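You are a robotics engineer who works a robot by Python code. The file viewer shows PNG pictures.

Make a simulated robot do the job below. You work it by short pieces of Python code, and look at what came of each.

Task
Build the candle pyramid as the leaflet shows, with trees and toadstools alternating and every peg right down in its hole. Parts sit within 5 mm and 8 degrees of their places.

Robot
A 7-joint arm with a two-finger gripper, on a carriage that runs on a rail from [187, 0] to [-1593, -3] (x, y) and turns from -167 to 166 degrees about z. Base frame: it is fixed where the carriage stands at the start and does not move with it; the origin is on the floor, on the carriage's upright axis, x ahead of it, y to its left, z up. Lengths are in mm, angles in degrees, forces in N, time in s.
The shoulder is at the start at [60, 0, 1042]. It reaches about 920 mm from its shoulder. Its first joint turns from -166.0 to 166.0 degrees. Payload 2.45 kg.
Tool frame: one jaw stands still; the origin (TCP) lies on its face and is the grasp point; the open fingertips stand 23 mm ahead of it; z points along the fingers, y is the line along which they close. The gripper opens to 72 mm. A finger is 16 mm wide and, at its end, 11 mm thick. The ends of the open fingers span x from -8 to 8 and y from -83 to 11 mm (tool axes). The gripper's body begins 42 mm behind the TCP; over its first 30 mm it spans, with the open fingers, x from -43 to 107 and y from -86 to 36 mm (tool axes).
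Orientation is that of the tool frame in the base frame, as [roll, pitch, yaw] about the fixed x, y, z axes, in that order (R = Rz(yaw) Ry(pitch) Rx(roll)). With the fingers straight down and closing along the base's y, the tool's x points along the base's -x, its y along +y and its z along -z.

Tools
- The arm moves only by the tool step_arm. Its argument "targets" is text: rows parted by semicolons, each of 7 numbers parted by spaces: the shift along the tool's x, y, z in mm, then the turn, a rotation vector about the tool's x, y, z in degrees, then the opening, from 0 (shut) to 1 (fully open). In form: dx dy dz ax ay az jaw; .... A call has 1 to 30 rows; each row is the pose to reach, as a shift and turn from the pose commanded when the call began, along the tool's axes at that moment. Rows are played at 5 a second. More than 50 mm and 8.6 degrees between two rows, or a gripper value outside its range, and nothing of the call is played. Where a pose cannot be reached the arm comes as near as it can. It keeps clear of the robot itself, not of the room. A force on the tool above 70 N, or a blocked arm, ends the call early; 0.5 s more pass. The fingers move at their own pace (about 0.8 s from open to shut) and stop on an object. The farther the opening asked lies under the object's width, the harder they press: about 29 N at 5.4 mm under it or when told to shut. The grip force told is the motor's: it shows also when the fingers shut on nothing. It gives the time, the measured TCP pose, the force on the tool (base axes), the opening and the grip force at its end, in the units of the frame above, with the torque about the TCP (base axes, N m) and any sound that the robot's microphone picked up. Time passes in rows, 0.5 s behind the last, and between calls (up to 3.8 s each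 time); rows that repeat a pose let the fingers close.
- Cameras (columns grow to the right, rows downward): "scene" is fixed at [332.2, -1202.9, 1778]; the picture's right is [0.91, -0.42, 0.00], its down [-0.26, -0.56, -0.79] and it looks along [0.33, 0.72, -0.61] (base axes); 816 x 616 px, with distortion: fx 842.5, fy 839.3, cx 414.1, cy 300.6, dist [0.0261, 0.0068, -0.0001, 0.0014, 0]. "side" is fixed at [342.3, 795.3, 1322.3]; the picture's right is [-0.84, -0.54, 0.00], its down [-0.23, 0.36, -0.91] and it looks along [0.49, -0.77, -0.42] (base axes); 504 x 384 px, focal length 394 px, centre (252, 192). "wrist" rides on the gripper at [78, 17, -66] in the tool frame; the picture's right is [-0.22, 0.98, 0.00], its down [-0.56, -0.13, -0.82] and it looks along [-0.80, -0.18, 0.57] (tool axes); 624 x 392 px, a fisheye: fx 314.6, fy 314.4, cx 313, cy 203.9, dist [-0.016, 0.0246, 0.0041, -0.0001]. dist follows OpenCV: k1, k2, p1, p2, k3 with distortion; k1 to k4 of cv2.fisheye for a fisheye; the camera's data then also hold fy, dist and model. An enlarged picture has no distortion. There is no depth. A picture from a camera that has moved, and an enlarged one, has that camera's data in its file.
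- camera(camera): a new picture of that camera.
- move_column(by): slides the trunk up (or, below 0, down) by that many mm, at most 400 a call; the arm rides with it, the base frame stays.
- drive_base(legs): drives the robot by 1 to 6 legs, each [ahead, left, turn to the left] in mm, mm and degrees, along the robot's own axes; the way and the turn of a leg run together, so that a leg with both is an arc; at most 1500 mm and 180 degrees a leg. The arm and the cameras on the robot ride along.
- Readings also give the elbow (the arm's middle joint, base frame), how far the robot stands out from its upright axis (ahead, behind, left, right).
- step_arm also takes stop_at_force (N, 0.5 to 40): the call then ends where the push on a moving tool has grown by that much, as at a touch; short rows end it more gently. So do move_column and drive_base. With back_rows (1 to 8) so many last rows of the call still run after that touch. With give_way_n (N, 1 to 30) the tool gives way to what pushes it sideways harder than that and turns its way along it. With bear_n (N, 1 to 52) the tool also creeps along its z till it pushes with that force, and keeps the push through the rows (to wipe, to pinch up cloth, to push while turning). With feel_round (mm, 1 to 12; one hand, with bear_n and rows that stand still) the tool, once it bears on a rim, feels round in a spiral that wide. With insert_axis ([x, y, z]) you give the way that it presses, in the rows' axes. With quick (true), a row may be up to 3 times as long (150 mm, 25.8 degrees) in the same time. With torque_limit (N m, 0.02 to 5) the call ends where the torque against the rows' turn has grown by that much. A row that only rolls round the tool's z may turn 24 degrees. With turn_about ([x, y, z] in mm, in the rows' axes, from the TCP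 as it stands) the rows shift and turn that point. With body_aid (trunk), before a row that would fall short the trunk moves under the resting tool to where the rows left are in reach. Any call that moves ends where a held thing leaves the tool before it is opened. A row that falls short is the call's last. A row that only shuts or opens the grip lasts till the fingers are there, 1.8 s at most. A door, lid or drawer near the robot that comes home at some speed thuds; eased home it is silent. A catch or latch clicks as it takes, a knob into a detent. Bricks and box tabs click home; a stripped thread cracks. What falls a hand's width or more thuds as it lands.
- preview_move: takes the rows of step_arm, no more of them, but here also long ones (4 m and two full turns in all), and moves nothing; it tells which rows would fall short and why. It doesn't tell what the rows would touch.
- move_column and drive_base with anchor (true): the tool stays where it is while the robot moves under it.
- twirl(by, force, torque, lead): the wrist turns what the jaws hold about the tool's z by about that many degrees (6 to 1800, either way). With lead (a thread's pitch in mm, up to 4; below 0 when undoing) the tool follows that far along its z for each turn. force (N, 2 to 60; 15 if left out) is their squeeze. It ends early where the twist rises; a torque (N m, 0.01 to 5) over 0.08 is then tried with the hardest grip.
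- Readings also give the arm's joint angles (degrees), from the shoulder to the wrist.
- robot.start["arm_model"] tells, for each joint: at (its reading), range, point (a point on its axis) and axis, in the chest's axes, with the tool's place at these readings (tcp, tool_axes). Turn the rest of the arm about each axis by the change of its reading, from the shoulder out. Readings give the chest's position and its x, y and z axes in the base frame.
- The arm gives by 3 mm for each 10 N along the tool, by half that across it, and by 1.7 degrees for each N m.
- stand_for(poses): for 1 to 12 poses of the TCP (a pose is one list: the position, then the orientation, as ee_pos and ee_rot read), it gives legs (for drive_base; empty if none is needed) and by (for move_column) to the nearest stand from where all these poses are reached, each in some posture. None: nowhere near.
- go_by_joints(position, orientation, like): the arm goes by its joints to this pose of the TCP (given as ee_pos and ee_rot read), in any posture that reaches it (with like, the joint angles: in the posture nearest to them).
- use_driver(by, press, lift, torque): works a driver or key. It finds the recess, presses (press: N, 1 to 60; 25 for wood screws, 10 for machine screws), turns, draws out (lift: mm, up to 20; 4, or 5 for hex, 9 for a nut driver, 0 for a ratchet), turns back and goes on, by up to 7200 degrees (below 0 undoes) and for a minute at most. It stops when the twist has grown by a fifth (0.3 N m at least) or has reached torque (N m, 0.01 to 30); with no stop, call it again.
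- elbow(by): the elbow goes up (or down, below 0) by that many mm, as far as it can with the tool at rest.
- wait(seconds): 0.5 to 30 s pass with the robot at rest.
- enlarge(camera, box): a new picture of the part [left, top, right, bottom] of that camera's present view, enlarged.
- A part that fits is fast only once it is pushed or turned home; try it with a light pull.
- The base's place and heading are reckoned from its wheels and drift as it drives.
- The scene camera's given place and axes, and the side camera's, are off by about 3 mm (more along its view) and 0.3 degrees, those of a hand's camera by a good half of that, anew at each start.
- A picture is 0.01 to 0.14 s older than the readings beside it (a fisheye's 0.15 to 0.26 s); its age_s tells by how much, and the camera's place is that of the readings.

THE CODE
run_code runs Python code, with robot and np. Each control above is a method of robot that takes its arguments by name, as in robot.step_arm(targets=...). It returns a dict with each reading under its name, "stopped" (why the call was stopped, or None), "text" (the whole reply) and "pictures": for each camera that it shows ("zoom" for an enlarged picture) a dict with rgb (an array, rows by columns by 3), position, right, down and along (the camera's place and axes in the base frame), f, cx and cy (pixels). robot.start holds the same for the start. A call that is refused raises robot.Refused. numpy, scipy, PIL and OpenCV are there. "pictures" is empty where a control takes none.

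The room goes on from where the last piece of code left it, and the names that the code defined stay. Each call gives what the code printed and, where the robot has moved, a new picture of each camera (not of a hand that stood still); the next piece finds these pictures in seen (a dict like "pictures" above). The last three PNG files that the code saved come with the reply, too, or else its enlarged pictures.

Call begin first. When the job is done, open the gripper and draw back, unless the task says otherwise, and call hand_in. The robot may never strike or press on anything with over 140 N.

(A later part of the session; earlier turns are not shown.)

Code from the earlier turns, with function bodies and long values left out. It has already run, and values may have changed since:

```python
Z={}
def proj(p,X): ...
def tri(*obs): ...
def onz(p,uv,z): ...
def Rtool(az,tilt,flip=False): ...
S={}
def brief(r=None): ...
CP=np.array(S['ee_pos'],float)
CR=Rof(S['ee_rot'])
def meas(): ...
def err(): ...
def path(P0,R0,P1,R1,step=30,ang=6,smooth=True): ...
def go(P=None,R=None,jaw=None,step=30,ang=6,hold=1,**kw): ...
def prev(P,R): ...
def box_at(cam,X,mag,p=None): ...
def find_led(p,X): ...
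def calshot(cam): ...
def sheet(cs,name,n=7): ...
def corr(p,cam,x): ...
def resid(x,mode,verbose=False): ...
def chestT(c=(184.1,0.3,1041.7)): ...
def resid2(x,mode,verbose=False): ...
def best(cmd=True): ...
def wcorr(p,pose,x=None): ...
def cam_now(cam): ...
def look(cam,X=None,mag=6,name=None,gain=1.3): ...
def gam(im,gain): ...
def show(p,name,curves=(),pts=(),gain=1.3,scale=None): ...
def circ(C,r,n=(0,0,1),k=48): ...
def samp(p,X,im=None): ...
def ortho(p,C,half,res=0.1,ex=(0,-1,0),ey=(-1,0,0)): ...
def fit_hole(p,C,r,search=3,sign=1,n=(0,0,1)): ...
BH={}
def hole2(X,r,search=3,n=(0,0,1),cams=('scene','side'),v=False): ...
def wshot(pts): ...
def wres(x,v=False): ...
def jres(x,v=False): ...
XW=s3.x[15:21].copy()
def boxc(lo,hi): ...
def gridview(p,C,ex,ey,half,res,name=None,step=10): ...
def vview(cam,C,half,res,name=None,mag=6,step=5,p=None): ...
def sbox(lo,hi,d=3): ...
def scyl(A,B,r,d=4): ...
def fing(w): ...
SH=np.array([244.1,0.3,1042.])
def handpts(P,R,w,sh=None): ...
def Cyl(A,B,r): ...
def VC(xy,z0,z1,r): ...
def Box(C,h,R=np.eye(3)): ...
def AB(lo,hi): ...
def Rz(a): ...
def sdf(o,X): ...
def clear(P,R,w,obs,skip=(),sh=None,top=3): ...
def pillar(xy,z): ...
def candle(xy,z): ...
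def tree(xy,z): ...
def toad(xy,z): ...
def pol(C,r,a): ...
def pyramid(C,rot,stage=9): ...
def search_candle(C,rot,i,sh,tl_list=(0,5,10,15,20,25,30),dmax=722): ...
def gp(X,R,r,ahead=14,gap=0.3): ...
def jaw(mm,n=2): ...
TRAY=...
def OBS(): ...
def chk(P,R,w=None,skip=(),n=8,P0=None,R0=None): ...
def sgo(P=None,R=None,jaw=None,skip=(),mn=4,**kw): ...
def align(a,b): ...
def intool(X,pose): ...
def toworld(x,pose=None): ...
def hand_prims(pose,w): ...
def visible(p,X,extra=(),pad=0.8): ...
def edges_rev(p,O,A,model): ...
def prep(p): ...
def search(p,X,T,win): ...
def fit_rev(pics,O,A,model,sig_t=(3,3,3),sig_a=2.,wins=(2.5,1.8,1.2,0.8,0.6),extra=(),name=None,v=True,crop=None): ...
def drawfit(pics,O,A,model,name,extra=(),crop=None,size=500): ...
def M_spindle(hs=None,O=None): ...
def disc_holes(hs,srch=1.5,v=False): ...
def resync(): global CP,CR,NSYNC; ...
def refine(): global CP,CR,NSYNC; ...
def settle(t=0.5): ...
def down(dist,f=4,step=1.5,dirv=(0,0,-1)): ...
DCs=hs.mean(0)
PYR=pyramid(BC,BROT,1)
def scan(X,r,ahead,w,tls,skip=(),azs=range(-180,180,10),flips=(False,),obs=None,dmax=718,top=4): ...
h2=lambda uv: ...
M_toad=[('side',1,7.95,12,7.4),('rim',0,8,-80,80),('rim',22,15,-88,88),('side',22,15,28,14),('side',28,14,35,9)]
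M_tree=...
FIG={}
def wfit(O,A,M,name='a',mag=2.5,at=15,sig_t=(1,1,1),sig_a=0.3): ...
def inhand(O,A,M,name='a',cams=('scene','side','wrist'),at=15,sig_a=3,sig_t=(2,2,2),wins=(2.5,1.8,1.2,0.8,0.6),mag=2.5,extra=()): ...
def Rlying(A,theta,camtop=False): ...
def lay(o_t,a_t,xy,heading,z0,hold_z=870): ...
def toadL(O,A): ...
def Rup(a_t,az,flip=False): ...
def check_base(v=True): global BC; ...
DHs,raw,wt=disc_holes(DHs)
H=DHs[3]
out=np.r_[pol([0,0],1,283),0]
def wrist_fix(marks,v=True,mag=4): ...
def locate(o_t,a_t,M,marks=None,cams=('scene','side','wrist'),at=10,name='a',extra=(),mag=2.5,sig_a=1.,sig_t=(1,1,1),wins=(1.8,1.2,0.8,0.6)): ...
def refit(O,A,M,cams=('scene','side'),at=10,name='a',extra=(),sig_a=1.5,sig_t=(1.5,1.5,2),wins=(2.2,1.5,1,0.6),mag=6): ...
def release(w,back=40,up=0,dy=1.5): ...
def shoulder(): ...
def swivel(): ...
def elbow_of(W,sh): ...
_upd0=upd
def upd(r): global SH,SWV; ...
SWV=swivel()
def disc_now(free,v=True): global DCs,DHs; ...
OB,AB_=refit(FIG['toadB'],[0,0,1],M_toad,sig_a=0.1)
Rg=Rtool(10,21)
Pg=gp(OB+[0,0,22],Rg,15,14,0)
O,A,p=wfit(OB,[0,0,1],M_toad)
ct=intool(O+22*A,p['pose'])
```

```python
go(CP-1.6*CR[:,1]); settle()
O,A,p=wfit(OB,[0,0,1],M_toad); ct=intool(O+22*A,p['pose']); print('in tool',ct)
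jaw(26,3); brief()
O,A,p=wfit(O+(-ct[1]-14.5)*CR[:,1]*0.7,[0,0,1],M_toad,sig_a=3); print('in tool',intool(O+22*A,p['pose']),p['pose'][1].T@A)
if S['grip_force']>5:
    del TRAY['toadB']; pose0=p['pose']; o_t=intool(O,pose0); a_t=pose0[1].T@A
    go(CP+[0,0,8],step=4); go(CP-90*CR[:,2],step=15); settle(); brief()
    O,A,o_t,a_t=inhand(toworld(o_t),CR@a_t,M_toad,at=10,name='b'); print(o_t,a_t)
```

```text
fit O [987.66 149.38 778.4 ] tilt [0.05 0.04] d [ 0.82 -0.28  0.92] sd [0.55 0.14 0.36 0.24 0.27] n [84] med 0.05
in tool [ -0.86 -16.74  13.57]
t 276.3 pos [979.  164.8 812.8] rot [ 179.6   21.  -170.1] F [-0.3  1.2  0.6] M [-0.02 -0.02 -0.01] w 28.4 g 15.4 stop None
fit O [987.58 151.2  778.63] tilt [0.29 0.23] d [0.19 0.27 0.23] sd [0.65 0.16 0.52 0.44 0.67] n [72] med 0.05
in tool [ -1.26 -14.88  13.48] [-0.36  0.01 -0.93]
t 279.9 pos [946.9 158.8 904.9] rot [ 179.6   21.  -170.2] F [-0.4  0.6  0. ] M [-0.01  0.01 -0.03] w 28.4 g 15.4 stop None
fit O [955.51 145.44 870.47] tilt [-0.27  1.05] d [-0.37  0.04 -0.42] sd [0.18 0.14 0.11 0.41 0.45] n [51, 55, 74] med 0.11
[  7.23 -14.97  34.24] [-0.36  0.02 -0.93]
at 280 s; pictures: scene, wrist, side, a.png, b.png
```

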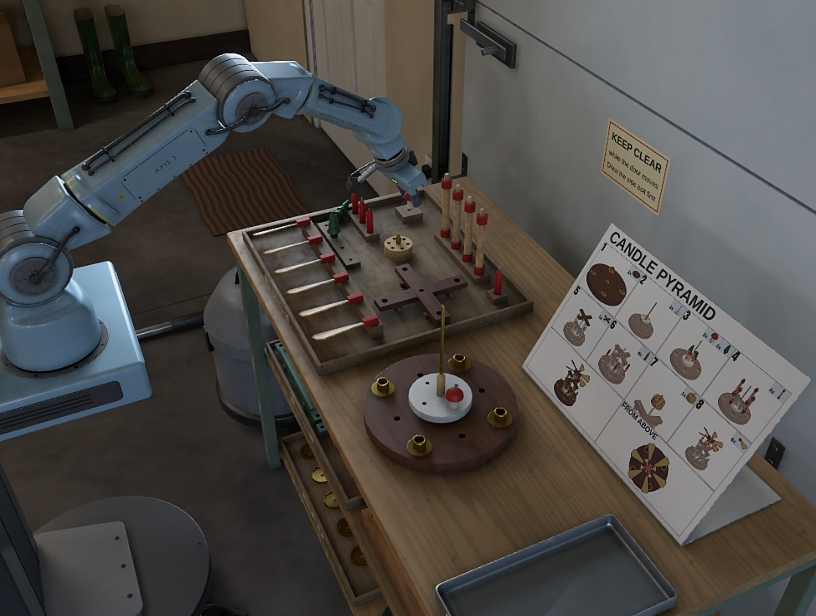

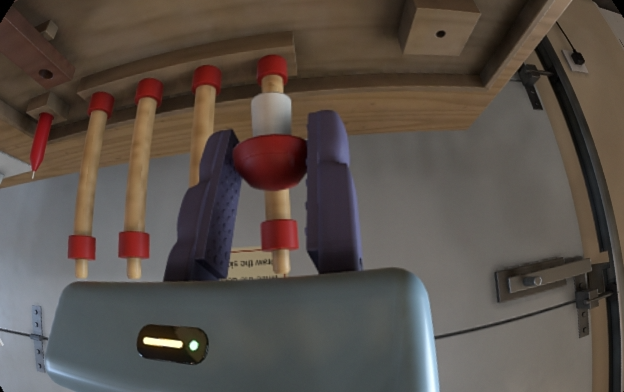

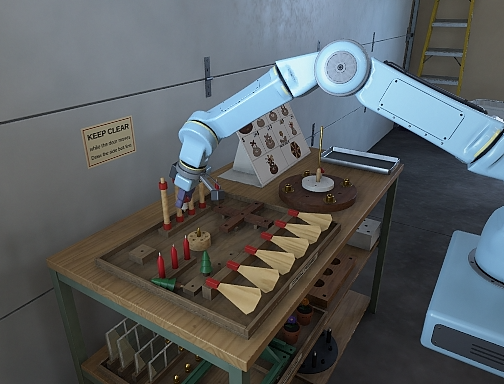

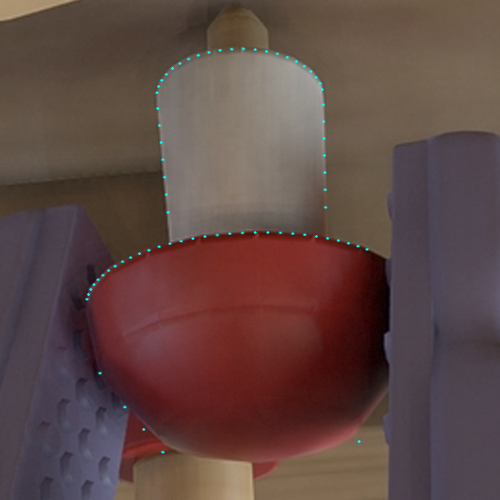

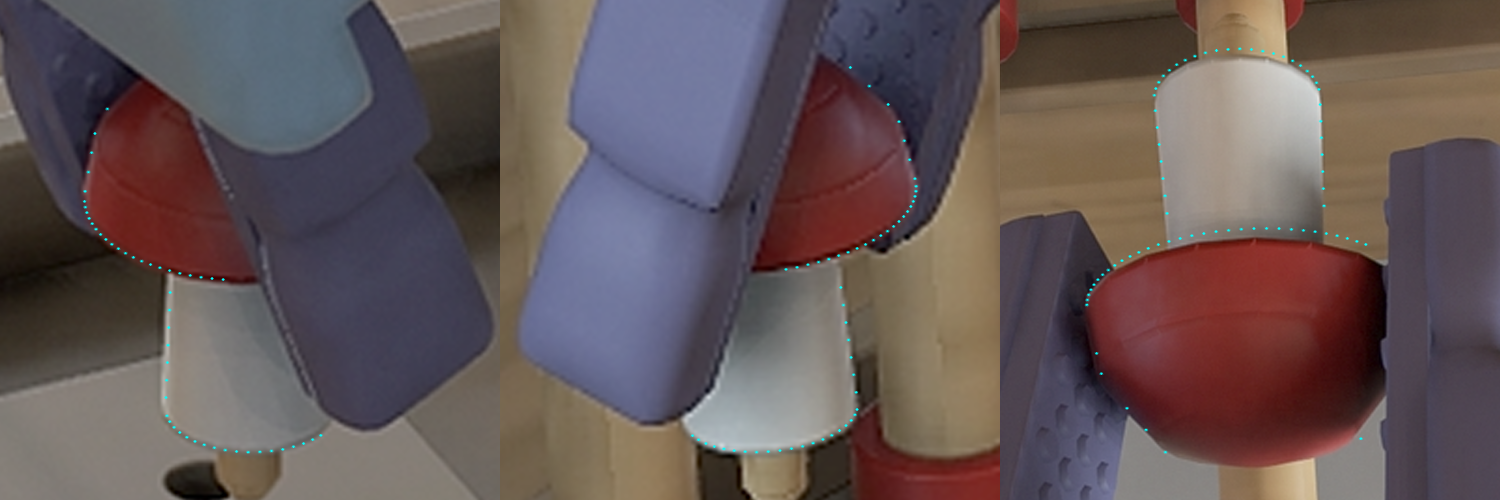

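```python
H=DHs[1].copy(); R=Rup(a_t,-75); P=H+[0,0,14]-R@o_t
print(clear(P,R,30,OBS()),clear(P-[0,0,14],R,36,OBS()))
out=np.r_[pol([0,0],1,103),0]
sgo((820,0,960),Rup(a_t,-30)); settle(); check_base(); disc_now([1,2])
sgo(P+40*out+[0,0,50],R); settle(); sgo(P,step=10); settle(); print(S['joint angles'],SWV)
MT=M_toad+[('side',-7,3,-5,3)]
def line_up(o_t,a_t,M,H,peg,marks,extra=(),gap=2.,tol=0.35,cams=('scene','side','wrist'),at=10,mag=2.5,n=3):
    for k in range(n):
        O,A,pics=locate(o_t,a_t,M,marks,cams=cams,extra=extra,at=at,mag=mag); e=O-peg*A-H; print('  tip - hole',e,'tilt',np.degrees(A[:2]))
        if np.hypot(*e[:2])<tol or k==n-1: break
        go(CP+[-e[0],-e[1],gap-e[2]]); settle()
    return O,A,e
marks=[(DHs[i],3.4) for i in (0,1,2)]+[(h,5.25) for h in BH.values()]
O,A,e=line_up(o_t,a_t,MT,H,10,marks,extra=PYR['spindle'][1:]+PYR['figA'])
```

```text
(575, [(13.5, 'body', 'spindle'), (20.2, 'mov', 'spindle'), (21.0, 'fix', 'spindle')]) (575, [(9.3, 'mov', 'spindle'), (10.4, 'fix', 'spindle'), (13.5, 'body', 'spindle')])
base shift [0.04 0.19] 4
1 [np.True_, np.True_] [ 0.01 -0.01 -0.01] [1.12, 0.47]
2 [np.True_, np.True_] [-0.01 -0.02  0.02] [0.95, 0.43]
[11.0, 53.8, -17.8, 89.4, -12.2, 28.8, 52.1] -14.712394097283621
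hand shift [ 0.79  0.57 -0.24] marks 4 res [ 0.07 -0.01  0.15  0.01 -0.07  0.19 -0.09 -0.31]
fit O [ 786.61 -286.14  826.7 ] tilt [-0.77  0.11] d [0.09 0.09 0.78] sd [0.08 0.14 0.07 0.27 0.26] n [68, 80, 83] med 0.1
  tip - hole [1.45 0.1  5.49] tilt [-0.77  0.11]
hand shift [-0.    0.79  0.1 ] marks 4 res [ 0.08  0.07  0.2  -0.07 -0.1   0.4  -0.14 -0.41]
fit O [ 784.34 -286.23  823.72] tilt [-0.88 -0.02] d [0.09 0.04 0.72] sd [0.08 0.14 0.07 0.27 0.27] n [68, 79, 80] med 0.1
  tip - hole [-0.8   0.04  2.51] tilt [-0.88 -0.02]
hand shift [-0.17  0.35 -0.47] marks 4 res [ 0.06  0.06  0.19 -0.07 -0.14  0.28 -0.1  -0.43]
fit O [ 785.22 -286.6   822.72] tilt [-0.94 -0.07] d [0.09 0.06 0.7 ] sd [0.08 0.14 0.07 0.27 0.27] n [69, 82, 78] med 0.1
  tip - hole [ 0.09 -0.32  1.51] tilt [-0.94 -0.07]
at 291 s; pictures: scene, wrist, side, a.png
```

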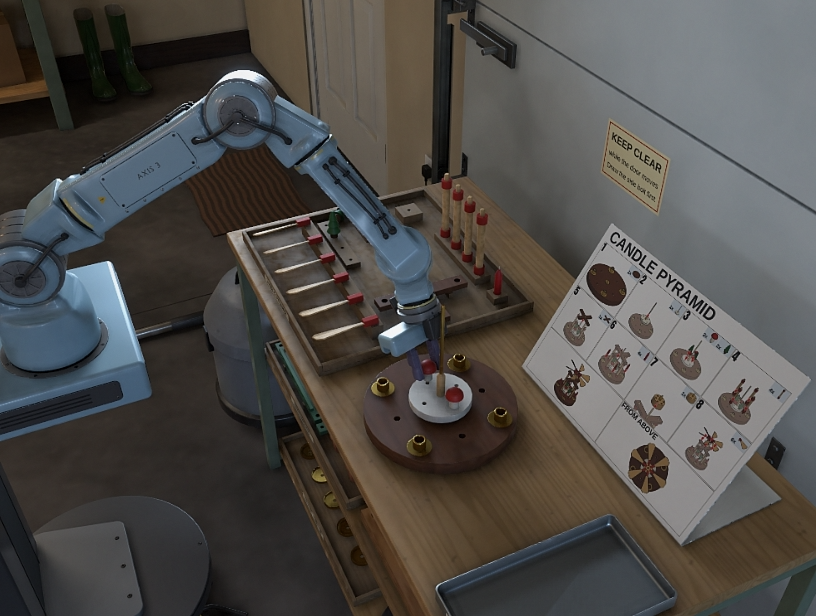

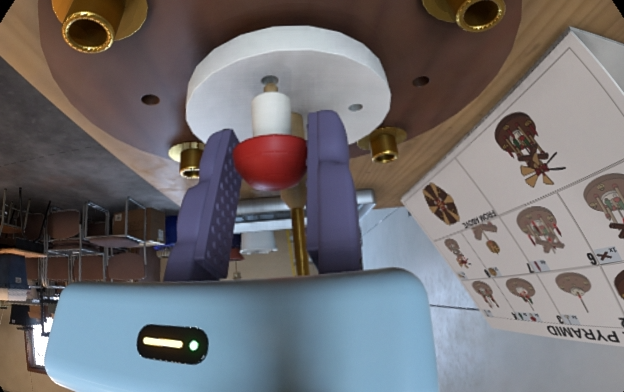

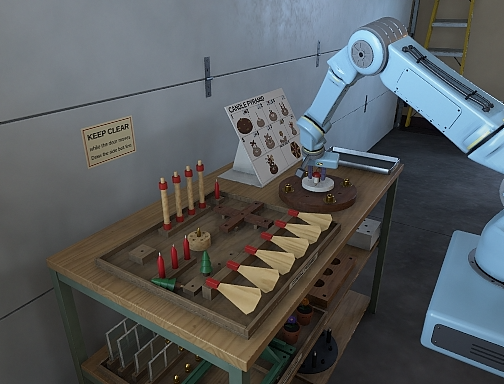

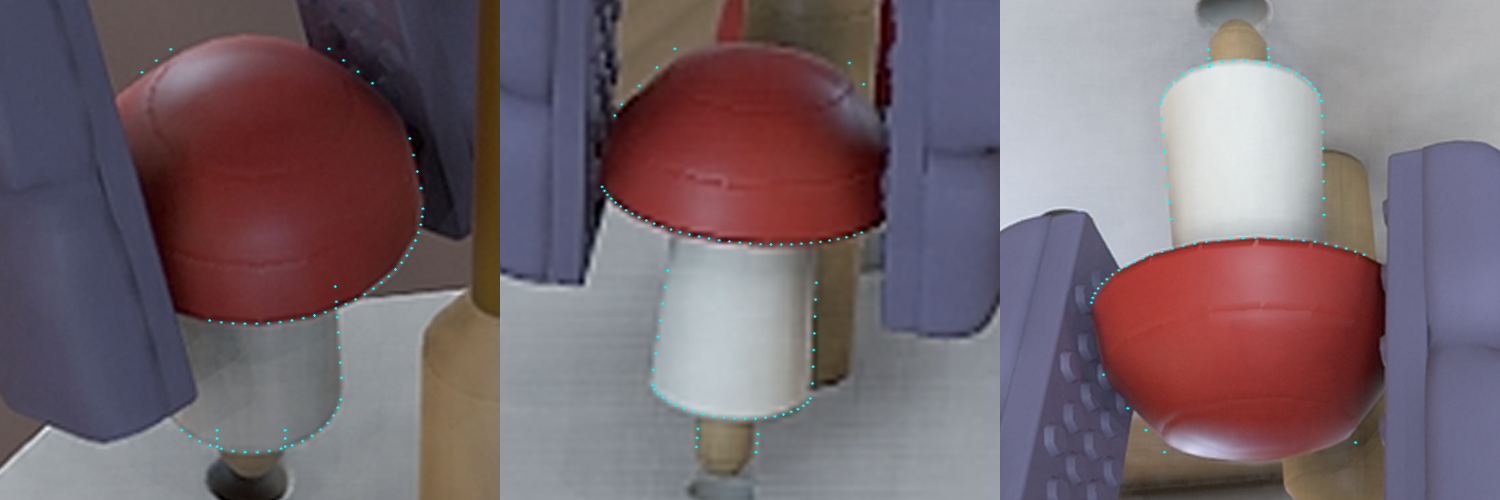

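```python
def push_home(O,A,e,peg,M,H,f=2.5,extra=(),cams=('scene','side'),at=10,more=2.5,step=1):
    Pb=best(False)[0]; down(e[2]+peg+more,f,step=step)
    O2,A2=refit(O+best(False)[0]-Pb,A,M,cams=cams,extra=extra,at=at); print('  seat',O2-H); return O2,A2
O,A=push_home(O,A,e,10,M_toad,H,extra=PYR['spindle'][1:]+PYR['figA'])
if O[2]-H[2]<1.5:
    release(36); PYR['figB']=toad(H,811.2); sgo(CP+50*out+[0,0,50]); sgo((760,0,980),Rtool(0,20)); settle()
    O,A=refit(H,[0,0,1],M_toad,extra=PYR['spindle'][1:]+PYR['figA']); print(O-H); disc_now([0,2])
    print('tree0'); scan(FIG['tree0']+[0,0,14],15,17,38,(20,22),skip=('tree0',),azs=range(-30,40,10),top=3); scan(FIG['tree0']+[0,0,29.7],12,17.5,34,(20,22,25),skip=('tree0',),azs=range(-30,40,10),top=3)
    for i in (0,2):
        print('hole',i); scan(DHs[i]+[0,0,14],15,17,36,(20,22),azs=range(-170,60,10),top=3); scan(DHs[i]+[0,0,29.7],12,17.5,33,(20,22,25),azs=range(-170,60,10),top=3)
```

```text
>> stopped in row 15: the force on the tool changed by as much as was asked; the commanded pose now lies on the row's line, as far along as the tool got
went 9.8 F [0.5, 0.1, 0.3] stop stopped in row 15: the force on the tool changed by as much as was asked; the commanded pose now lies on the row's line, as far along as the tool got
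fit O [ 785.7  -285.45  811.34] tilt [-1.31  0.17] d [ 0.37  0.33 -0.06] sd [0.15 0.22 0.08 0.38 0.41] n [58, 75] med 0.1
  seat [0.4  0.82 0.13]
fit O [ 785.22 -286.15  811.7 ] tilt [-0.01  0.39] d [-0.07  0.12  0.49] sd [0.12 0.21 0.08 0.36 0.31] n [93, 98] med 0.12
[-0.07  0.12  0.49]
0 [np.False_, np.True_] [0.15 0.05 0.  ] [0.82, 0.36]
2 [np.True_, np.True_] [-0.01  0.41  0.01] [0.99, 0.4]
tree0
 tl 20 [(5.4, -20, False, 586, ('fix', 'racks')), (5.4, -10, False, 576, ('fix', 'racks')), (5.4, 0, False, 568, ('fix', 'racks'))]
 tl 22 [(5.2, -20, False, 582, ('fix', 'racks')), (5.2, -10, False, 572, ('fix', 'racks')), (5.2, 20, False, 550, ('fix', 'racks'))]
 tl 20 [(21.6, 0, False, 565, ('fix', 'racks')), (21.5, 10, False, 559, ('fix', 'racks')), (20.0, -10, False, 573, ('mov', 'racks'))]
 tl 22 [(19.8, -10, False, 568, ('mov', 'B1')), (19.4, 0, False, 559, ('cam', 'B0')), (19.4, 10, False, 553, ('cam', 'B0'))]
 tl 25 [(19.1, -10, False, 561, ('mov', 'B1')), (18.2, 20, False, 539, ('fix', 'racks')), (14.2, -20, False, 573, ('mov', 'B1'))]
hole 0
 tl 20 [(2.8, -150, False, 711, ('mov', 'figB')), (-0.8, -140, False, 703, ('mov', 'figB')), (-1.5, -120, False, 682, ('mov', 'figB'))]
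 tl 22 [(3.1, -150, False, 715, ('mov', 'figB')), (-1.0, -140, False, 706, ('mov', 'figB')), (-1.5, -120, False, 683, ('mov', 'figB'))]
 tl 20 [(5.8, -160, False, 716, ('mov', 'figB')), (1.5, -150, False, 709, ('mov', 'figB')), (1.0, -120, False, 678, ('mov', 'figB'))]
 tl 22 [(1.5, -150, False, 712, ('mov', 'figB')), (1.0, -120, False, 679, ('mov', 'figB')), (0.5, -130, False, 691, ('mov', 'figB'))]
 tl 25 [(0.8, -120, False, 681, ('mov', 'figB')), (0.5, -130, False, 694, ('mov', 'figB')), (-0.1, -110, False, 666, ('mov', 'figB'))]
hole 2
 tl 20 [(5.5, 0, False, 546, ('fix', 'spindle')), (5.5, 10, False, 552, ('fix', 'spindle')), (5.5, 20, False, 559, ('fix', 'spindle'))]
 tl 22 [(5.3, 0, False, 541, ('fix', 'spindle')), (5.3, 10, False, 548, ('fix', 'spindle')), (5.3, 20, False, 556, ('fix', 'spindle'))]
 tl 20 [(10.0, 10, False, 553, ('fix', 'figB')), (7.8, -20, False, 541, ('body', 'spindle')), (7.7, 0, False, 547, ('fix', 'figB'))]
 tl 22 [(9.9, 10, False, 549, ('fix', 'figB')), (7.9, -30, False, 536, ('body', 'spindle')), (7.8, -20, False, 535, ('fix', 'figB'))]
 tl 25 [(9.9, 10, False, 542, ('fix', 'figB')), (8.0, -30, False, 526, ('fix', 'spindle')), (7.8, -20, False, 526, ('fix', 'figB'))]
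at 303 s; pictures: scene, wrist, side, a.png
```

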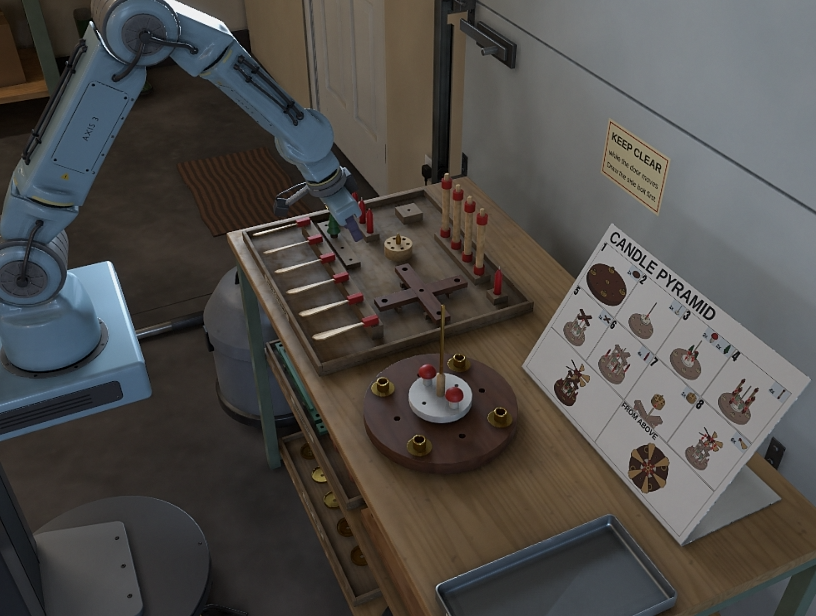

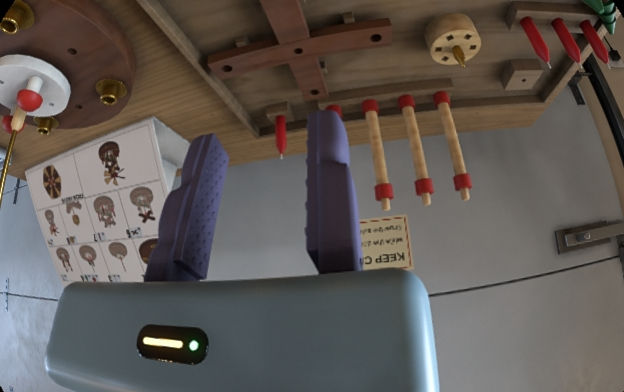

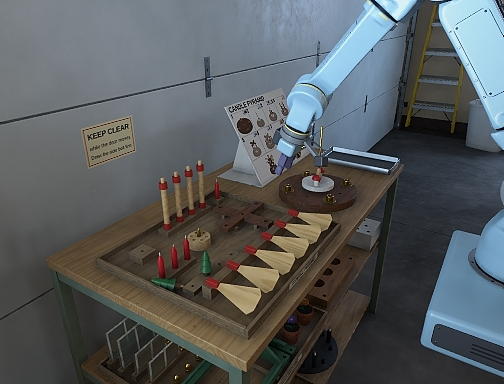

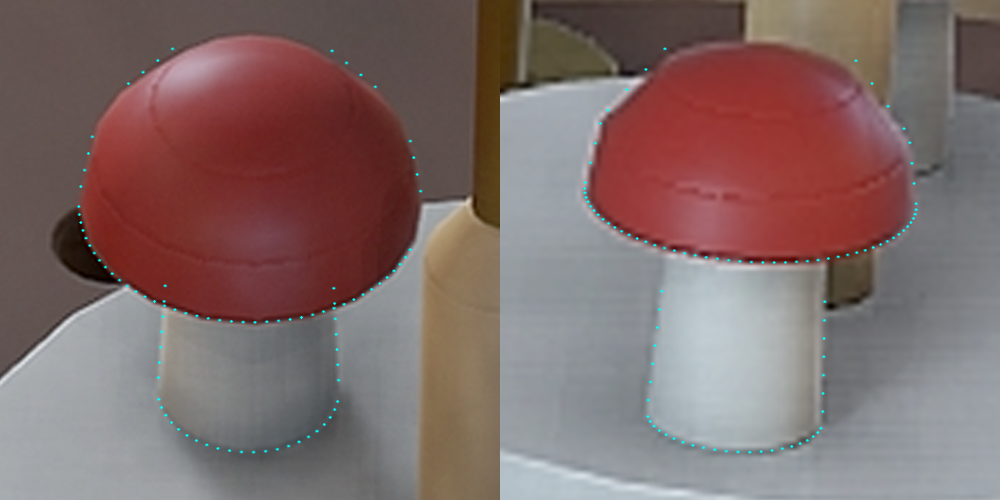

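```python
def pick_upright(name,O,M,s,r,ahead,Rg,w,squeeze,gap=0.4,A=(0,0,1),along_tool=False,lift=70,at=None,mag=2.5,pre=90,hov=25):
    A=np.array(A,float); Pg=gp(O+s*A,Rg,r,ahead,0); y=Rg[:,1]; up=-Rg[:,2] if along_tool else np.array([0,0,1.]); at=s if at is None else at
    sgo(Pg+2*y+pre*up,Rg,jaw=w/72); settle(); sgo(Pg+2*y+hov*up,skip=(name,),mn=2); settle(); sgo(Pg+2*y,skip=(name,),mn=1.5,step=6); settle()
    O1,A1,p=wfit(O,A,M,at=at,mag=mag); ct=intool(O1+s*A1,p['pose']); print('  in tool',ct)
    if abs(ct[1]+r+2)>2: raise Exception('unexpected offset')
    go(CP+(ct[1]+r+gap)*y); settle(); jaw(2*r-squeeze,3); brief()
    if S['grip_force']<4: raise Exception('no grip')
    pose=best(); TRAY.pop(name,None)
    return intool(O,pose),pose[1].T@A
M_tree2=M_tree+[('side',-7,3,-5,3)]
O0,_=refit(FIG['tree0'],[0,0,1],M_tree,sig_a=0.5,at=25)
o_t,a_t=pick_upright('tree0',O0,M_tree,29.7,12,17,Rtool(0,22),36,4.5,at=25,mag=2)
go(CP+[0,0,14],step=3,stop_at_force=5); go(CP+[0,0,70],step=15); settle(); brief()
O,A,o_t,a_t=inhand(toworld(o_t),CR@a_t,M_tree2,at=25,name='b',mag=2); print(o_t,a_t)
```

```text
fit O [816.84 238.2  780.24] tilt [-0.16  0.04] d [ 0.08 -0.04 -0.01] sd [0.1  0.14 0.06 0.2  0.19] n [151, 187] med 0.12
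fit O [817.96 238.   780.57] tilt [0.01 0.01] d [ 1.12 -0.19  0.33] sd [0.32 0.16 0.23 0.19 0.26] n [164] med 0.12
  in tool [ -1.59 -13.81  16.35]
t 312.7 pos [809.6 250.4 824. ] rot [-179.9   21.8  179.9] F [ 0.1  0.  -0.1] M [-0.03  0.03 -0.02] w 22.2 g 17.2 stop None
t 316.8 pos [809.4 251.1 908.2] rot [-179.9   21.8  179.9] F [ 0.   0.6 -0.3] M [ 0.01 -0.01  0.01] w 22.2 g 18.2 stop None
fit O [816.2  239.42 864.93] tilt [ 0.09 -0.03] d [-0.74  0.67  0.15] sd [0.11 0.12 0.08 0.23 0.26] n [89, 93, 146] med 0.16
[ 10.71 -11.35  43.35] [-0.37 -0.   -0.93]
at 317 s; pictures: scene, wrist, side, a.png, b.png
```

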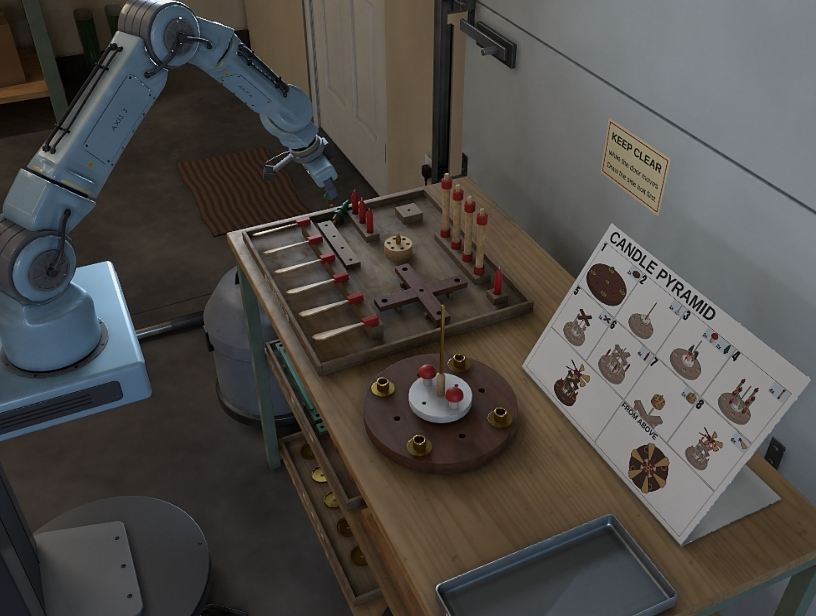

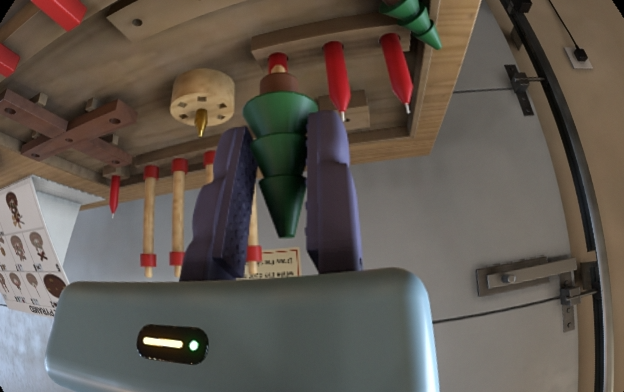

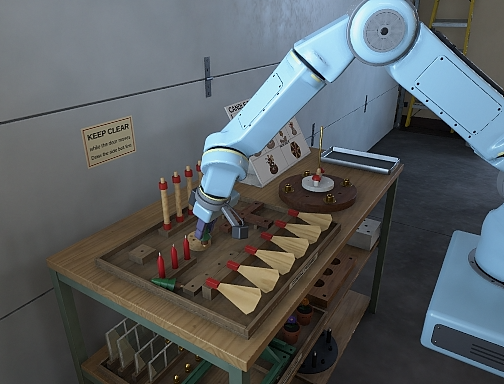

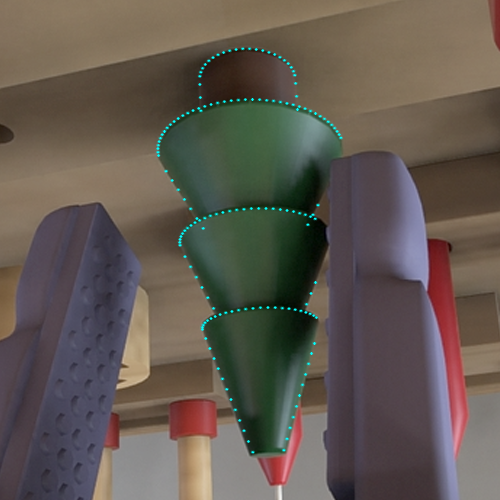

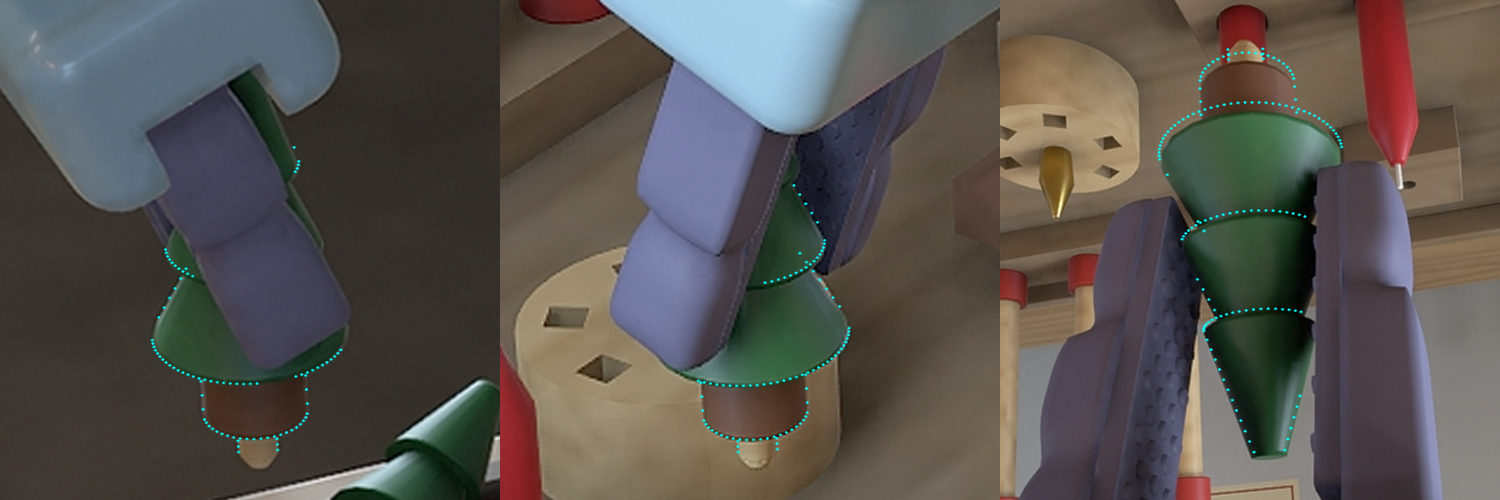

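```python
XW[0]+=0.6
H=DHs[2].copy(); R=Rup(a_t,12); P=H+[0,0,14]-R@o_t
print(clear(P,R,24,OBS()),clear(P-[0,0,14],R,33,OBS()))
out=np.r_[pol([0,0],1,193),0]
sgo((720,0,960)); settle(); check_base(); disc_now([2]); H=DHs[2].copy(); P=H+[0,0,14]-R@o_t
sgo(P+60*out+[0,0,50],R); settle(); sgo(P+10*out+[0,0,10],step=15); sgo(P,step=10); settle(); print(S['joint angles'],SWV)
marks=[(DHs[i],3.4) for i in (2,)]+[(h,5.25) for h in BH.values()]
EX=lambda:PYR['spindle'][1:]+[o for k,v_ in PYR.items() if k.startswith(('fig','pil')) for o in v_]
O,A,e=line_up(o_t,a_t,M_tree2,H,10,marks,extra=EX(),at=22,mag=2,tol=0.45)
```

```text
(551, [(13.9, 'fix', 'figB'), (14.4, 'mov', 'figA'), (14.8, 'fix', 'figB')]) (551, [(9.3, 'mov', 'figA'), (10.6, 'fix', 'figB'), (13.3, 'mov', 'figA')])
base shift [0.03 0.18] 3
2 [np.True_, np.True_] [ 0.01 -0.   -0.02] [1.0, 0.34]
[61.3, 56.4, 38.6, 95.4, -42.2, 28.2, -30.0] 30.908489660750543
hand shift [ 0.49  0.93 -0.19] marks 3 res [-0.05 -0.02  0.01  0.06  0.06 -0.05]
fit O [ 761.33 -326.81  824.59] tilt [-0.76  0.03] d [ 0.16 -0.21  0.68] sd [0.1  0.1  0.06 0.17 0.2 ] n [56, 120, 142] med 0.12
  tip - hole [ 1.64 -0.24  3.39] tilt [-0.76  0.03]
hand shift [0.74 1.   0.16] marks 3 res [-0.06  0.23  0.03  0.    0.06 -0.2 ]
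fit O [ 759.56 -326.64  823.38] tilt [-0.7   0.05] d [ 0.12 -0.22  0.61] sd [0.1  0.11 0.07 0.18 0.2 ] n [53, 120, 141] med 0.14
  tip - hole [-0.15 -0.07  2.18] tilt [-0.7   0.05]
at 329 s; pictures: scene, wrist, side, a.png
```

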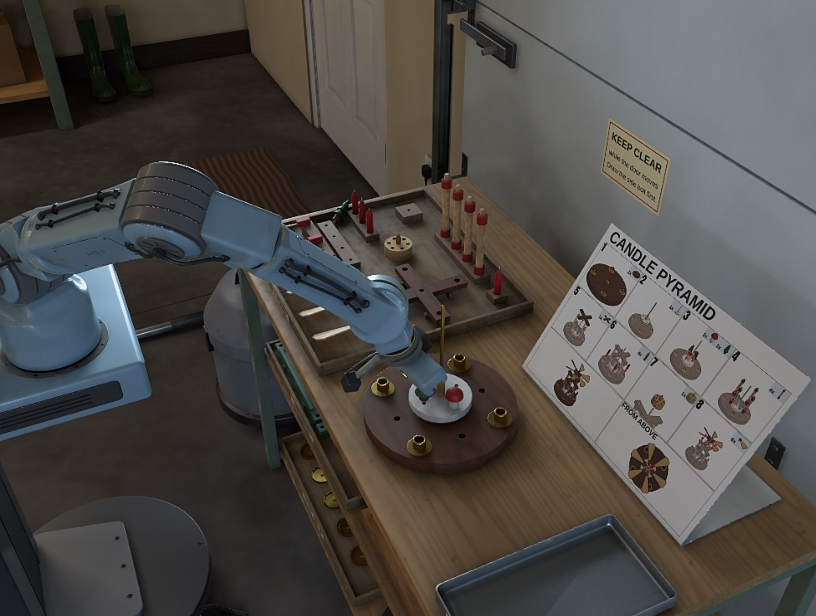

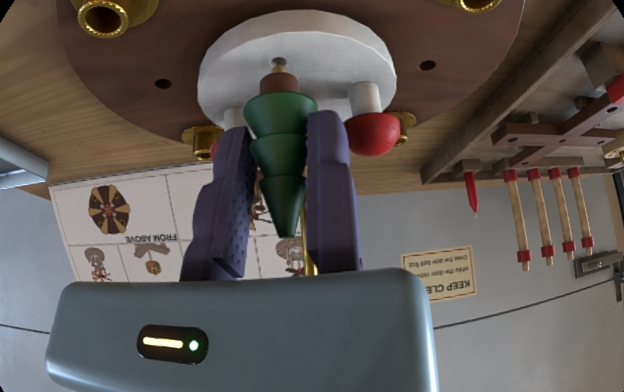

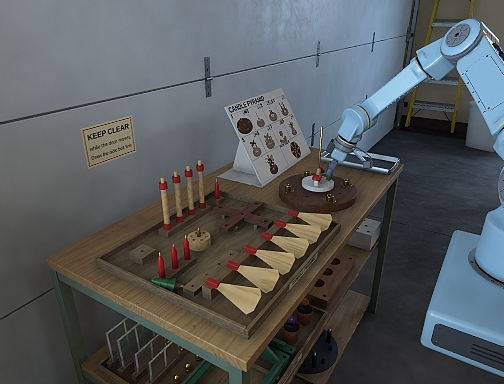

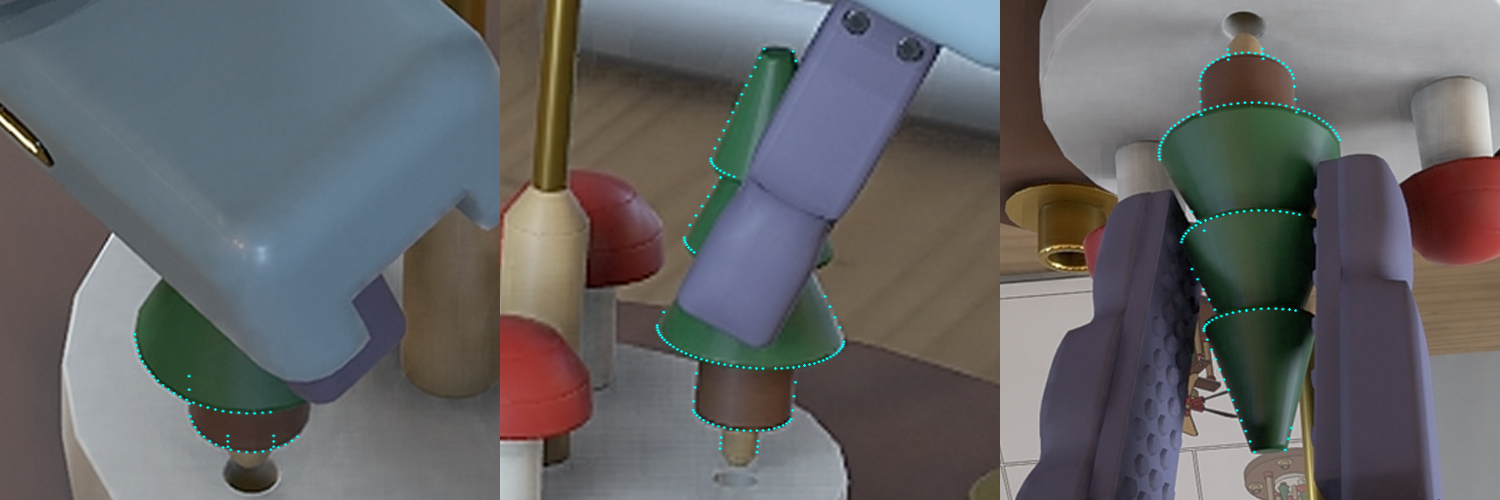

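```python
O,A=push_home(O,A,e,10,M_tree,H,extra=EX(),at=22)
if O[2]-H[2]<1.5:
    release(31,back=50); sgo(CP+50*out+[0,0,50]); sgo((640,-100,1040),Rtool(0,15)); settle(); upd(robot.elbow(by=100))
    O,A=refit(H,[0,0,1],M_tree,extra=EX(),at=22); print(O-H); PYR['figC']=tree(H,811.2)
    X=np.array([860,320,785.]); look('scene',X,6,'b'); look('side',X,6,'c'); show(Z['c'],'c',scale=2)
```

```text
>> stopped in row 15: the force on the tool changed by as much as was asked; the commanded pose now lies on the row's line, as far along as the tool got
went 13.23 F [0.3, 0.4, -0.1] stop stopped in row 15: the force on the tool changed by as much as was asked; the commanded pose now lies on the row's line, as far along as the tool got
fit O [ 758.97 -326.91  810.99] tilt [-0.66  0.24] d [-0.18 -0.66 -0.58] sd [0.13 0.21 0.09 0.43 0.34] n [47, 112] med 0.09
  seat [-0.86 -0.33 -0.21]
  >> out of reach, approached as far as the arm can: row 1
fit O [ 759.87 -326.68  811.48] tilt [-0.03  0.19] d [ 0.04 -0.1   0.29] sd [0.1  0.15 0.06 0.23 0.17] n [187, 187] med 0.13
[ 0.04 -0.1   0.29]
at 342 s; pictures: scene, wrist, side, a.png, b.png, c.png
```

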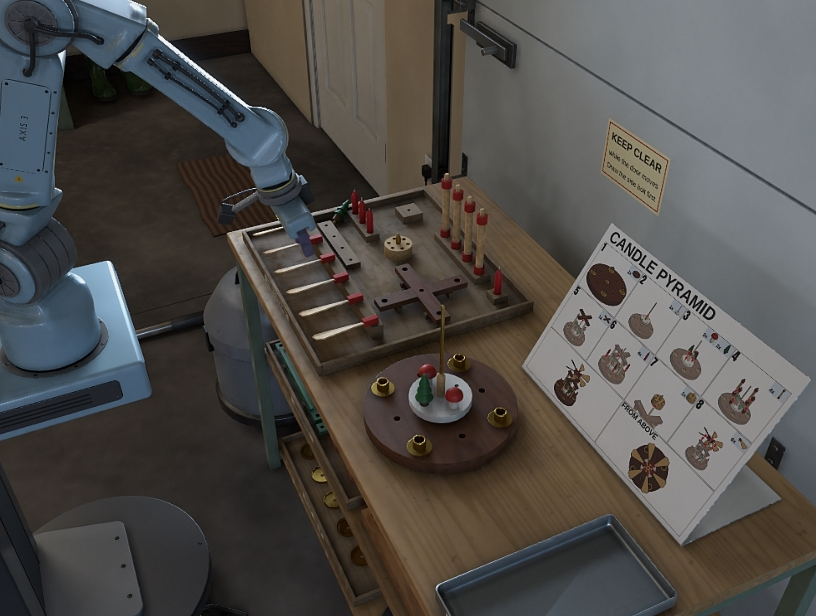

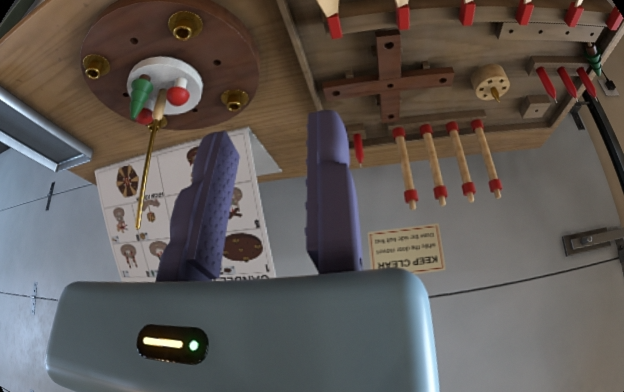

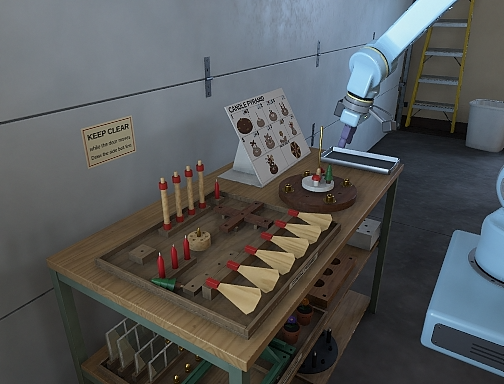

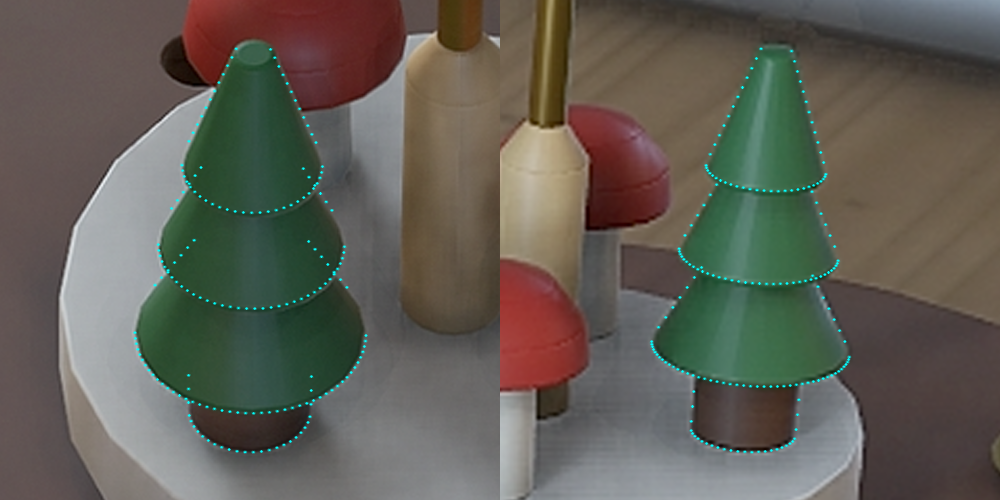

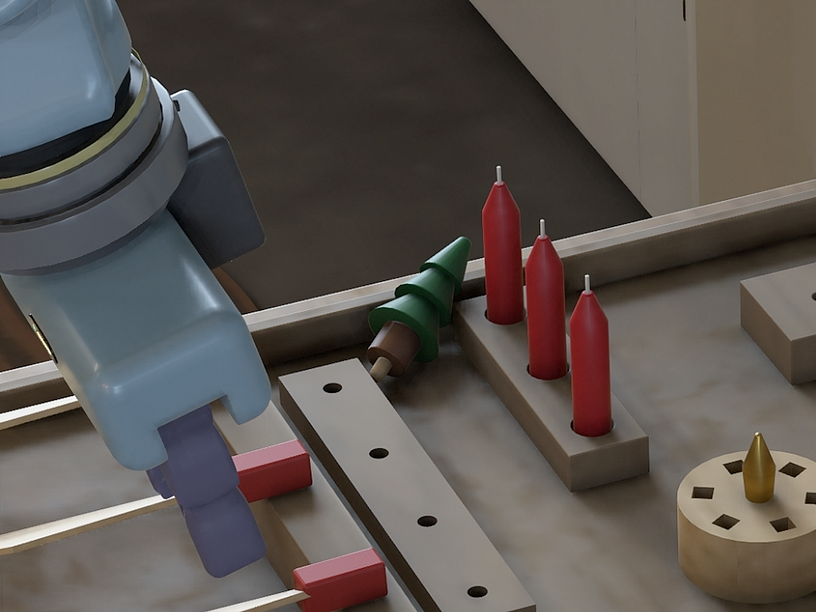

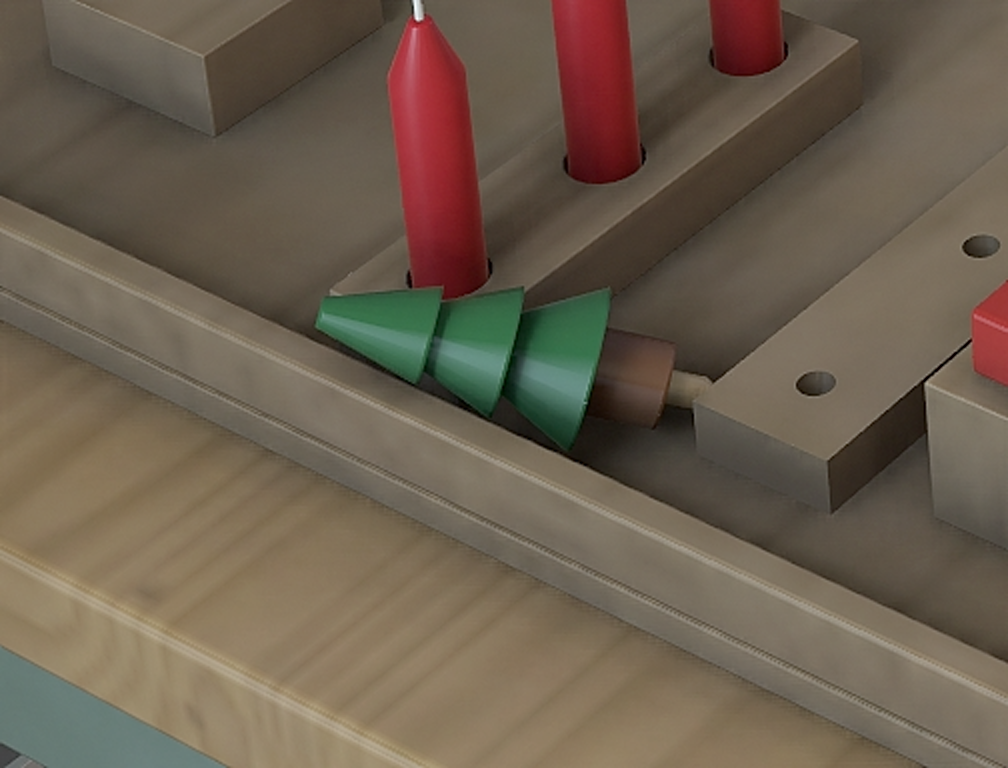

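```python
b0,e=tri((Z['b'],(382,362)),(Z['c'],h2((666,386)))); t0,e2=tri((Z['b'],(464,241)),(Z['c'],h2((320,312)))); print(b0,e,t0,e2,np.linalg.norm(t0-b0))
A0=(t0-b0)/np.linalg.norm(t0-b0)
M_treeL=[('side',1,8,9,8),('rim',0,8,-100,100),('rim',14,15,-95,95),('side',15,14.5,26,8.6),('rim',29.7,12,-88,88),('side',31,11.5,40,7.3),('rim',43.7,9,-88,88),('side',45,8.6,63,2.3),('side',-7,3,-3,3)]
OT,AT=refit(b0,A0,M_treeL,sig_a=2,at=30,extra=TRAY['rim']); print(OT,AT,np.degrees(np.arctan2(AT[1],AT[0])),np.degrees(np.arcsin(AT[2])))
# rim edges in the side picture
for z in (784,786,788): print(z,[onz(Z['c'],h2(uv),z)[:2] for uv in [(500,418),(500,458)]],[onz(Z['b'],uv,z)[:2] for uv in [(640,226),(640,216)]])
print('outer foot',onz(Z['c'],h2((500,536)),763),'inner foot',onz(Z['b'],(640,270),768))
print('fig rack corner',onz(Z['b'],(357,358),780.2),onz(Z['b'],(280,377),780.2))
```

```text
[841.09 298.96 777.53] [0.09 0.09] [888.9  334.9  797.83] [0.08 0.08] 63.16640000452635
fit O [841.77 298.59 777.22] tilt [43.08 32.96] d [ 0.68 -0.37 -0.3 ] sd [0.1  0.09 0.1  0.18 0.19] n [205, 205] med 0.15
[841.77 298.59 777.22] [0.75 0.58 0.32] 37.42441065130996 18.79395574371496
784 [array([854.15, 327.37]), array([846.48, 335.43])] [array([962.45, 338.5 ]), array([965.38, 345.37])]
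786 [array([852.24, 329.12]), array([844.6 , 337.15])] [array([961.18, 335.41]), array([964.11, 342.26])]
788 [array([850.33, 330.87]), array([842.72, 338.87])] [array([959.91, 332.31]), array([962.84, 339.16])]
outer foot [851.25 333.18 763.  ] inner foot [959.7  333.03 768.  ]
fig rack corner [832.18 301.35 780.2 ] [801.77 301.07 780.2 ]
at 342 s; pictures: a.png
```

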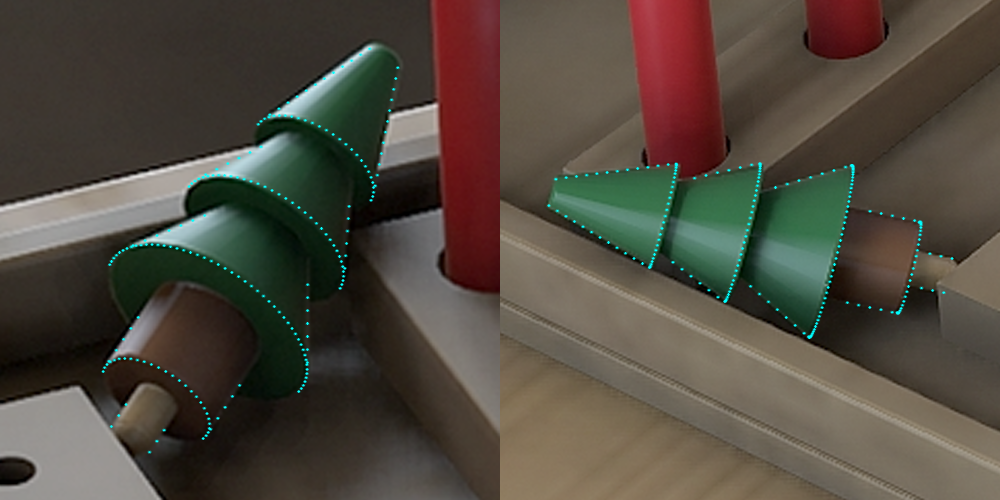

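```python
TRAY['rim'][3]=AB((630,331.3,760),(1075,340,788)); TRAY['racks'][0]=AB((801.7,127,768),(832.2,301.4,780.3))
def treeL(O,A):
    o=[Cyl(O-10*A,O,3),Cyl(O,O+14*A,8)]
    for s0,r0,s1,r1 in [(14,15,29.7,6.5),(29.7,12,43.7,5.5),(43.7,9,64,2)]:
        for k in range(5): o.append(Cyl(O+(s0+(s1-s0)*k/5)*A,O+(s0+(s1-s0)*(k+1)/5)*A,r0+(r1-r0)*k/5))
    return o
TRAY['ltree']=treeL(OT,AT)
res=[]
for kind,s_list,r,w in [('trunk',(3,4.5),8,21),('tier1',(9,11,14),15,34)]:
    for s in s_list:
        for th in (70,80,90,100):
            for ah in (18,19.5):
                R=Rlying(AT,th); P=gp(OT+s*AT,R,r,ah,1)
                d,c=clear(P,R,w,OBS(),skip=('ltree',),top=2); own=clear(P,R,w,{'t':TRAY['ltree'][2:]},top=1)[1][0][0]
                res.append((c[0][0],kind,s,th,ah,d,c,own))
res.sort(key=lambda r:-r[0])
for r in res[:16]: print(r)
```

```text
(1.3, 'trunk', 4.5, 90, 19.5, 612, [(1.3, 'fix', 'racks'), (4.1, 'cam', 'B0')], 0.5)
(1.2, 'trunk', 4.5, 90, 18, 613, [(1.2, 'fix', 'racks'), (2.8, 'cam', 'B0')], 0.5)
(0.4, 'trunk', 3, 90, 18, 611, [(0.4, 'fix', 'racks'), (2.7, 'fix', 'trayfloor')], 2.0)
(0.4, 'trunk', 3, 90, 19.5, 611, [(0.4, 'fix', 'racks'), (4.1, 'fix', 'trayfloor')], 2.0)
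(0.1, 'tier1', 9, 90, 19.5, 615, [(0.1, 'fix', 'rim'), (3.3, 'mov', 'racks')], 1.0)
(-0.2, 'tier1', 9, 90, 18, 615, [(-0.2, 'fix', 'rim'), (2.6, 'cam', 'B0')], 1.0)
(-1.0, 'tier1', 11, 90, 19.5, 617, [(-1.0, 'fix', 'rim'), (1.5, 'body', 'C2')], 1.0)
(-1.1, 'trunk', 4.5, 100, 19.5, 583, [(-1.1, 'cam', 'B0'), (0.6, 'fix', 'racks')], 0.5)
(-1.1, 'tier1', 11, 70, 19.5, 683, [(-1.1, 'body', 'C2'), (-0.7, 'fix', 'rim')], 1.0)
(-1.2, 'trunk', 3, 70, 19.5, 677, [(-1.2, 'body', 'C2'), (-0.1, 'body', 'C1')], -1.4)
(-1.3, 'tier1', 11, 90, 18, 617, [(-1.3, 'fix', 'rim'), (1.1, 'body', 'C2')], 1.0)
(-1.4, 'trunk', 3, 100, 18, 583, [(-1.4, 'cam', 'B0'), (-0.5, 'fix', 'racks')], 1.8)
(-1.4, 'trunk', 4.5, 100, 18, 584, [(-1.4, 'cam', 'B0'), (0.4, 'fix', 'racks')], 0.3)
(-1.4, 'tier1', 9, 100, 18, 586, [(-1.4, 'cam', 'B0'), (-0.7, 'cam', 'B0')], 1.0)
(-1.4, 'tier1', 11, 70, 18, 683, [(-1.4, 'fix', 'rim'), (-1.2, 'body', 'C2')], 1.0)
(-1.4, 'tier1', 11, 100, 19.5, 587, [(-1.4, 'cam', 'B0'), (-1.0, 'fix', 'rim')], 1.0)
at 342 s; pictures: none, as the robot has not moved
```

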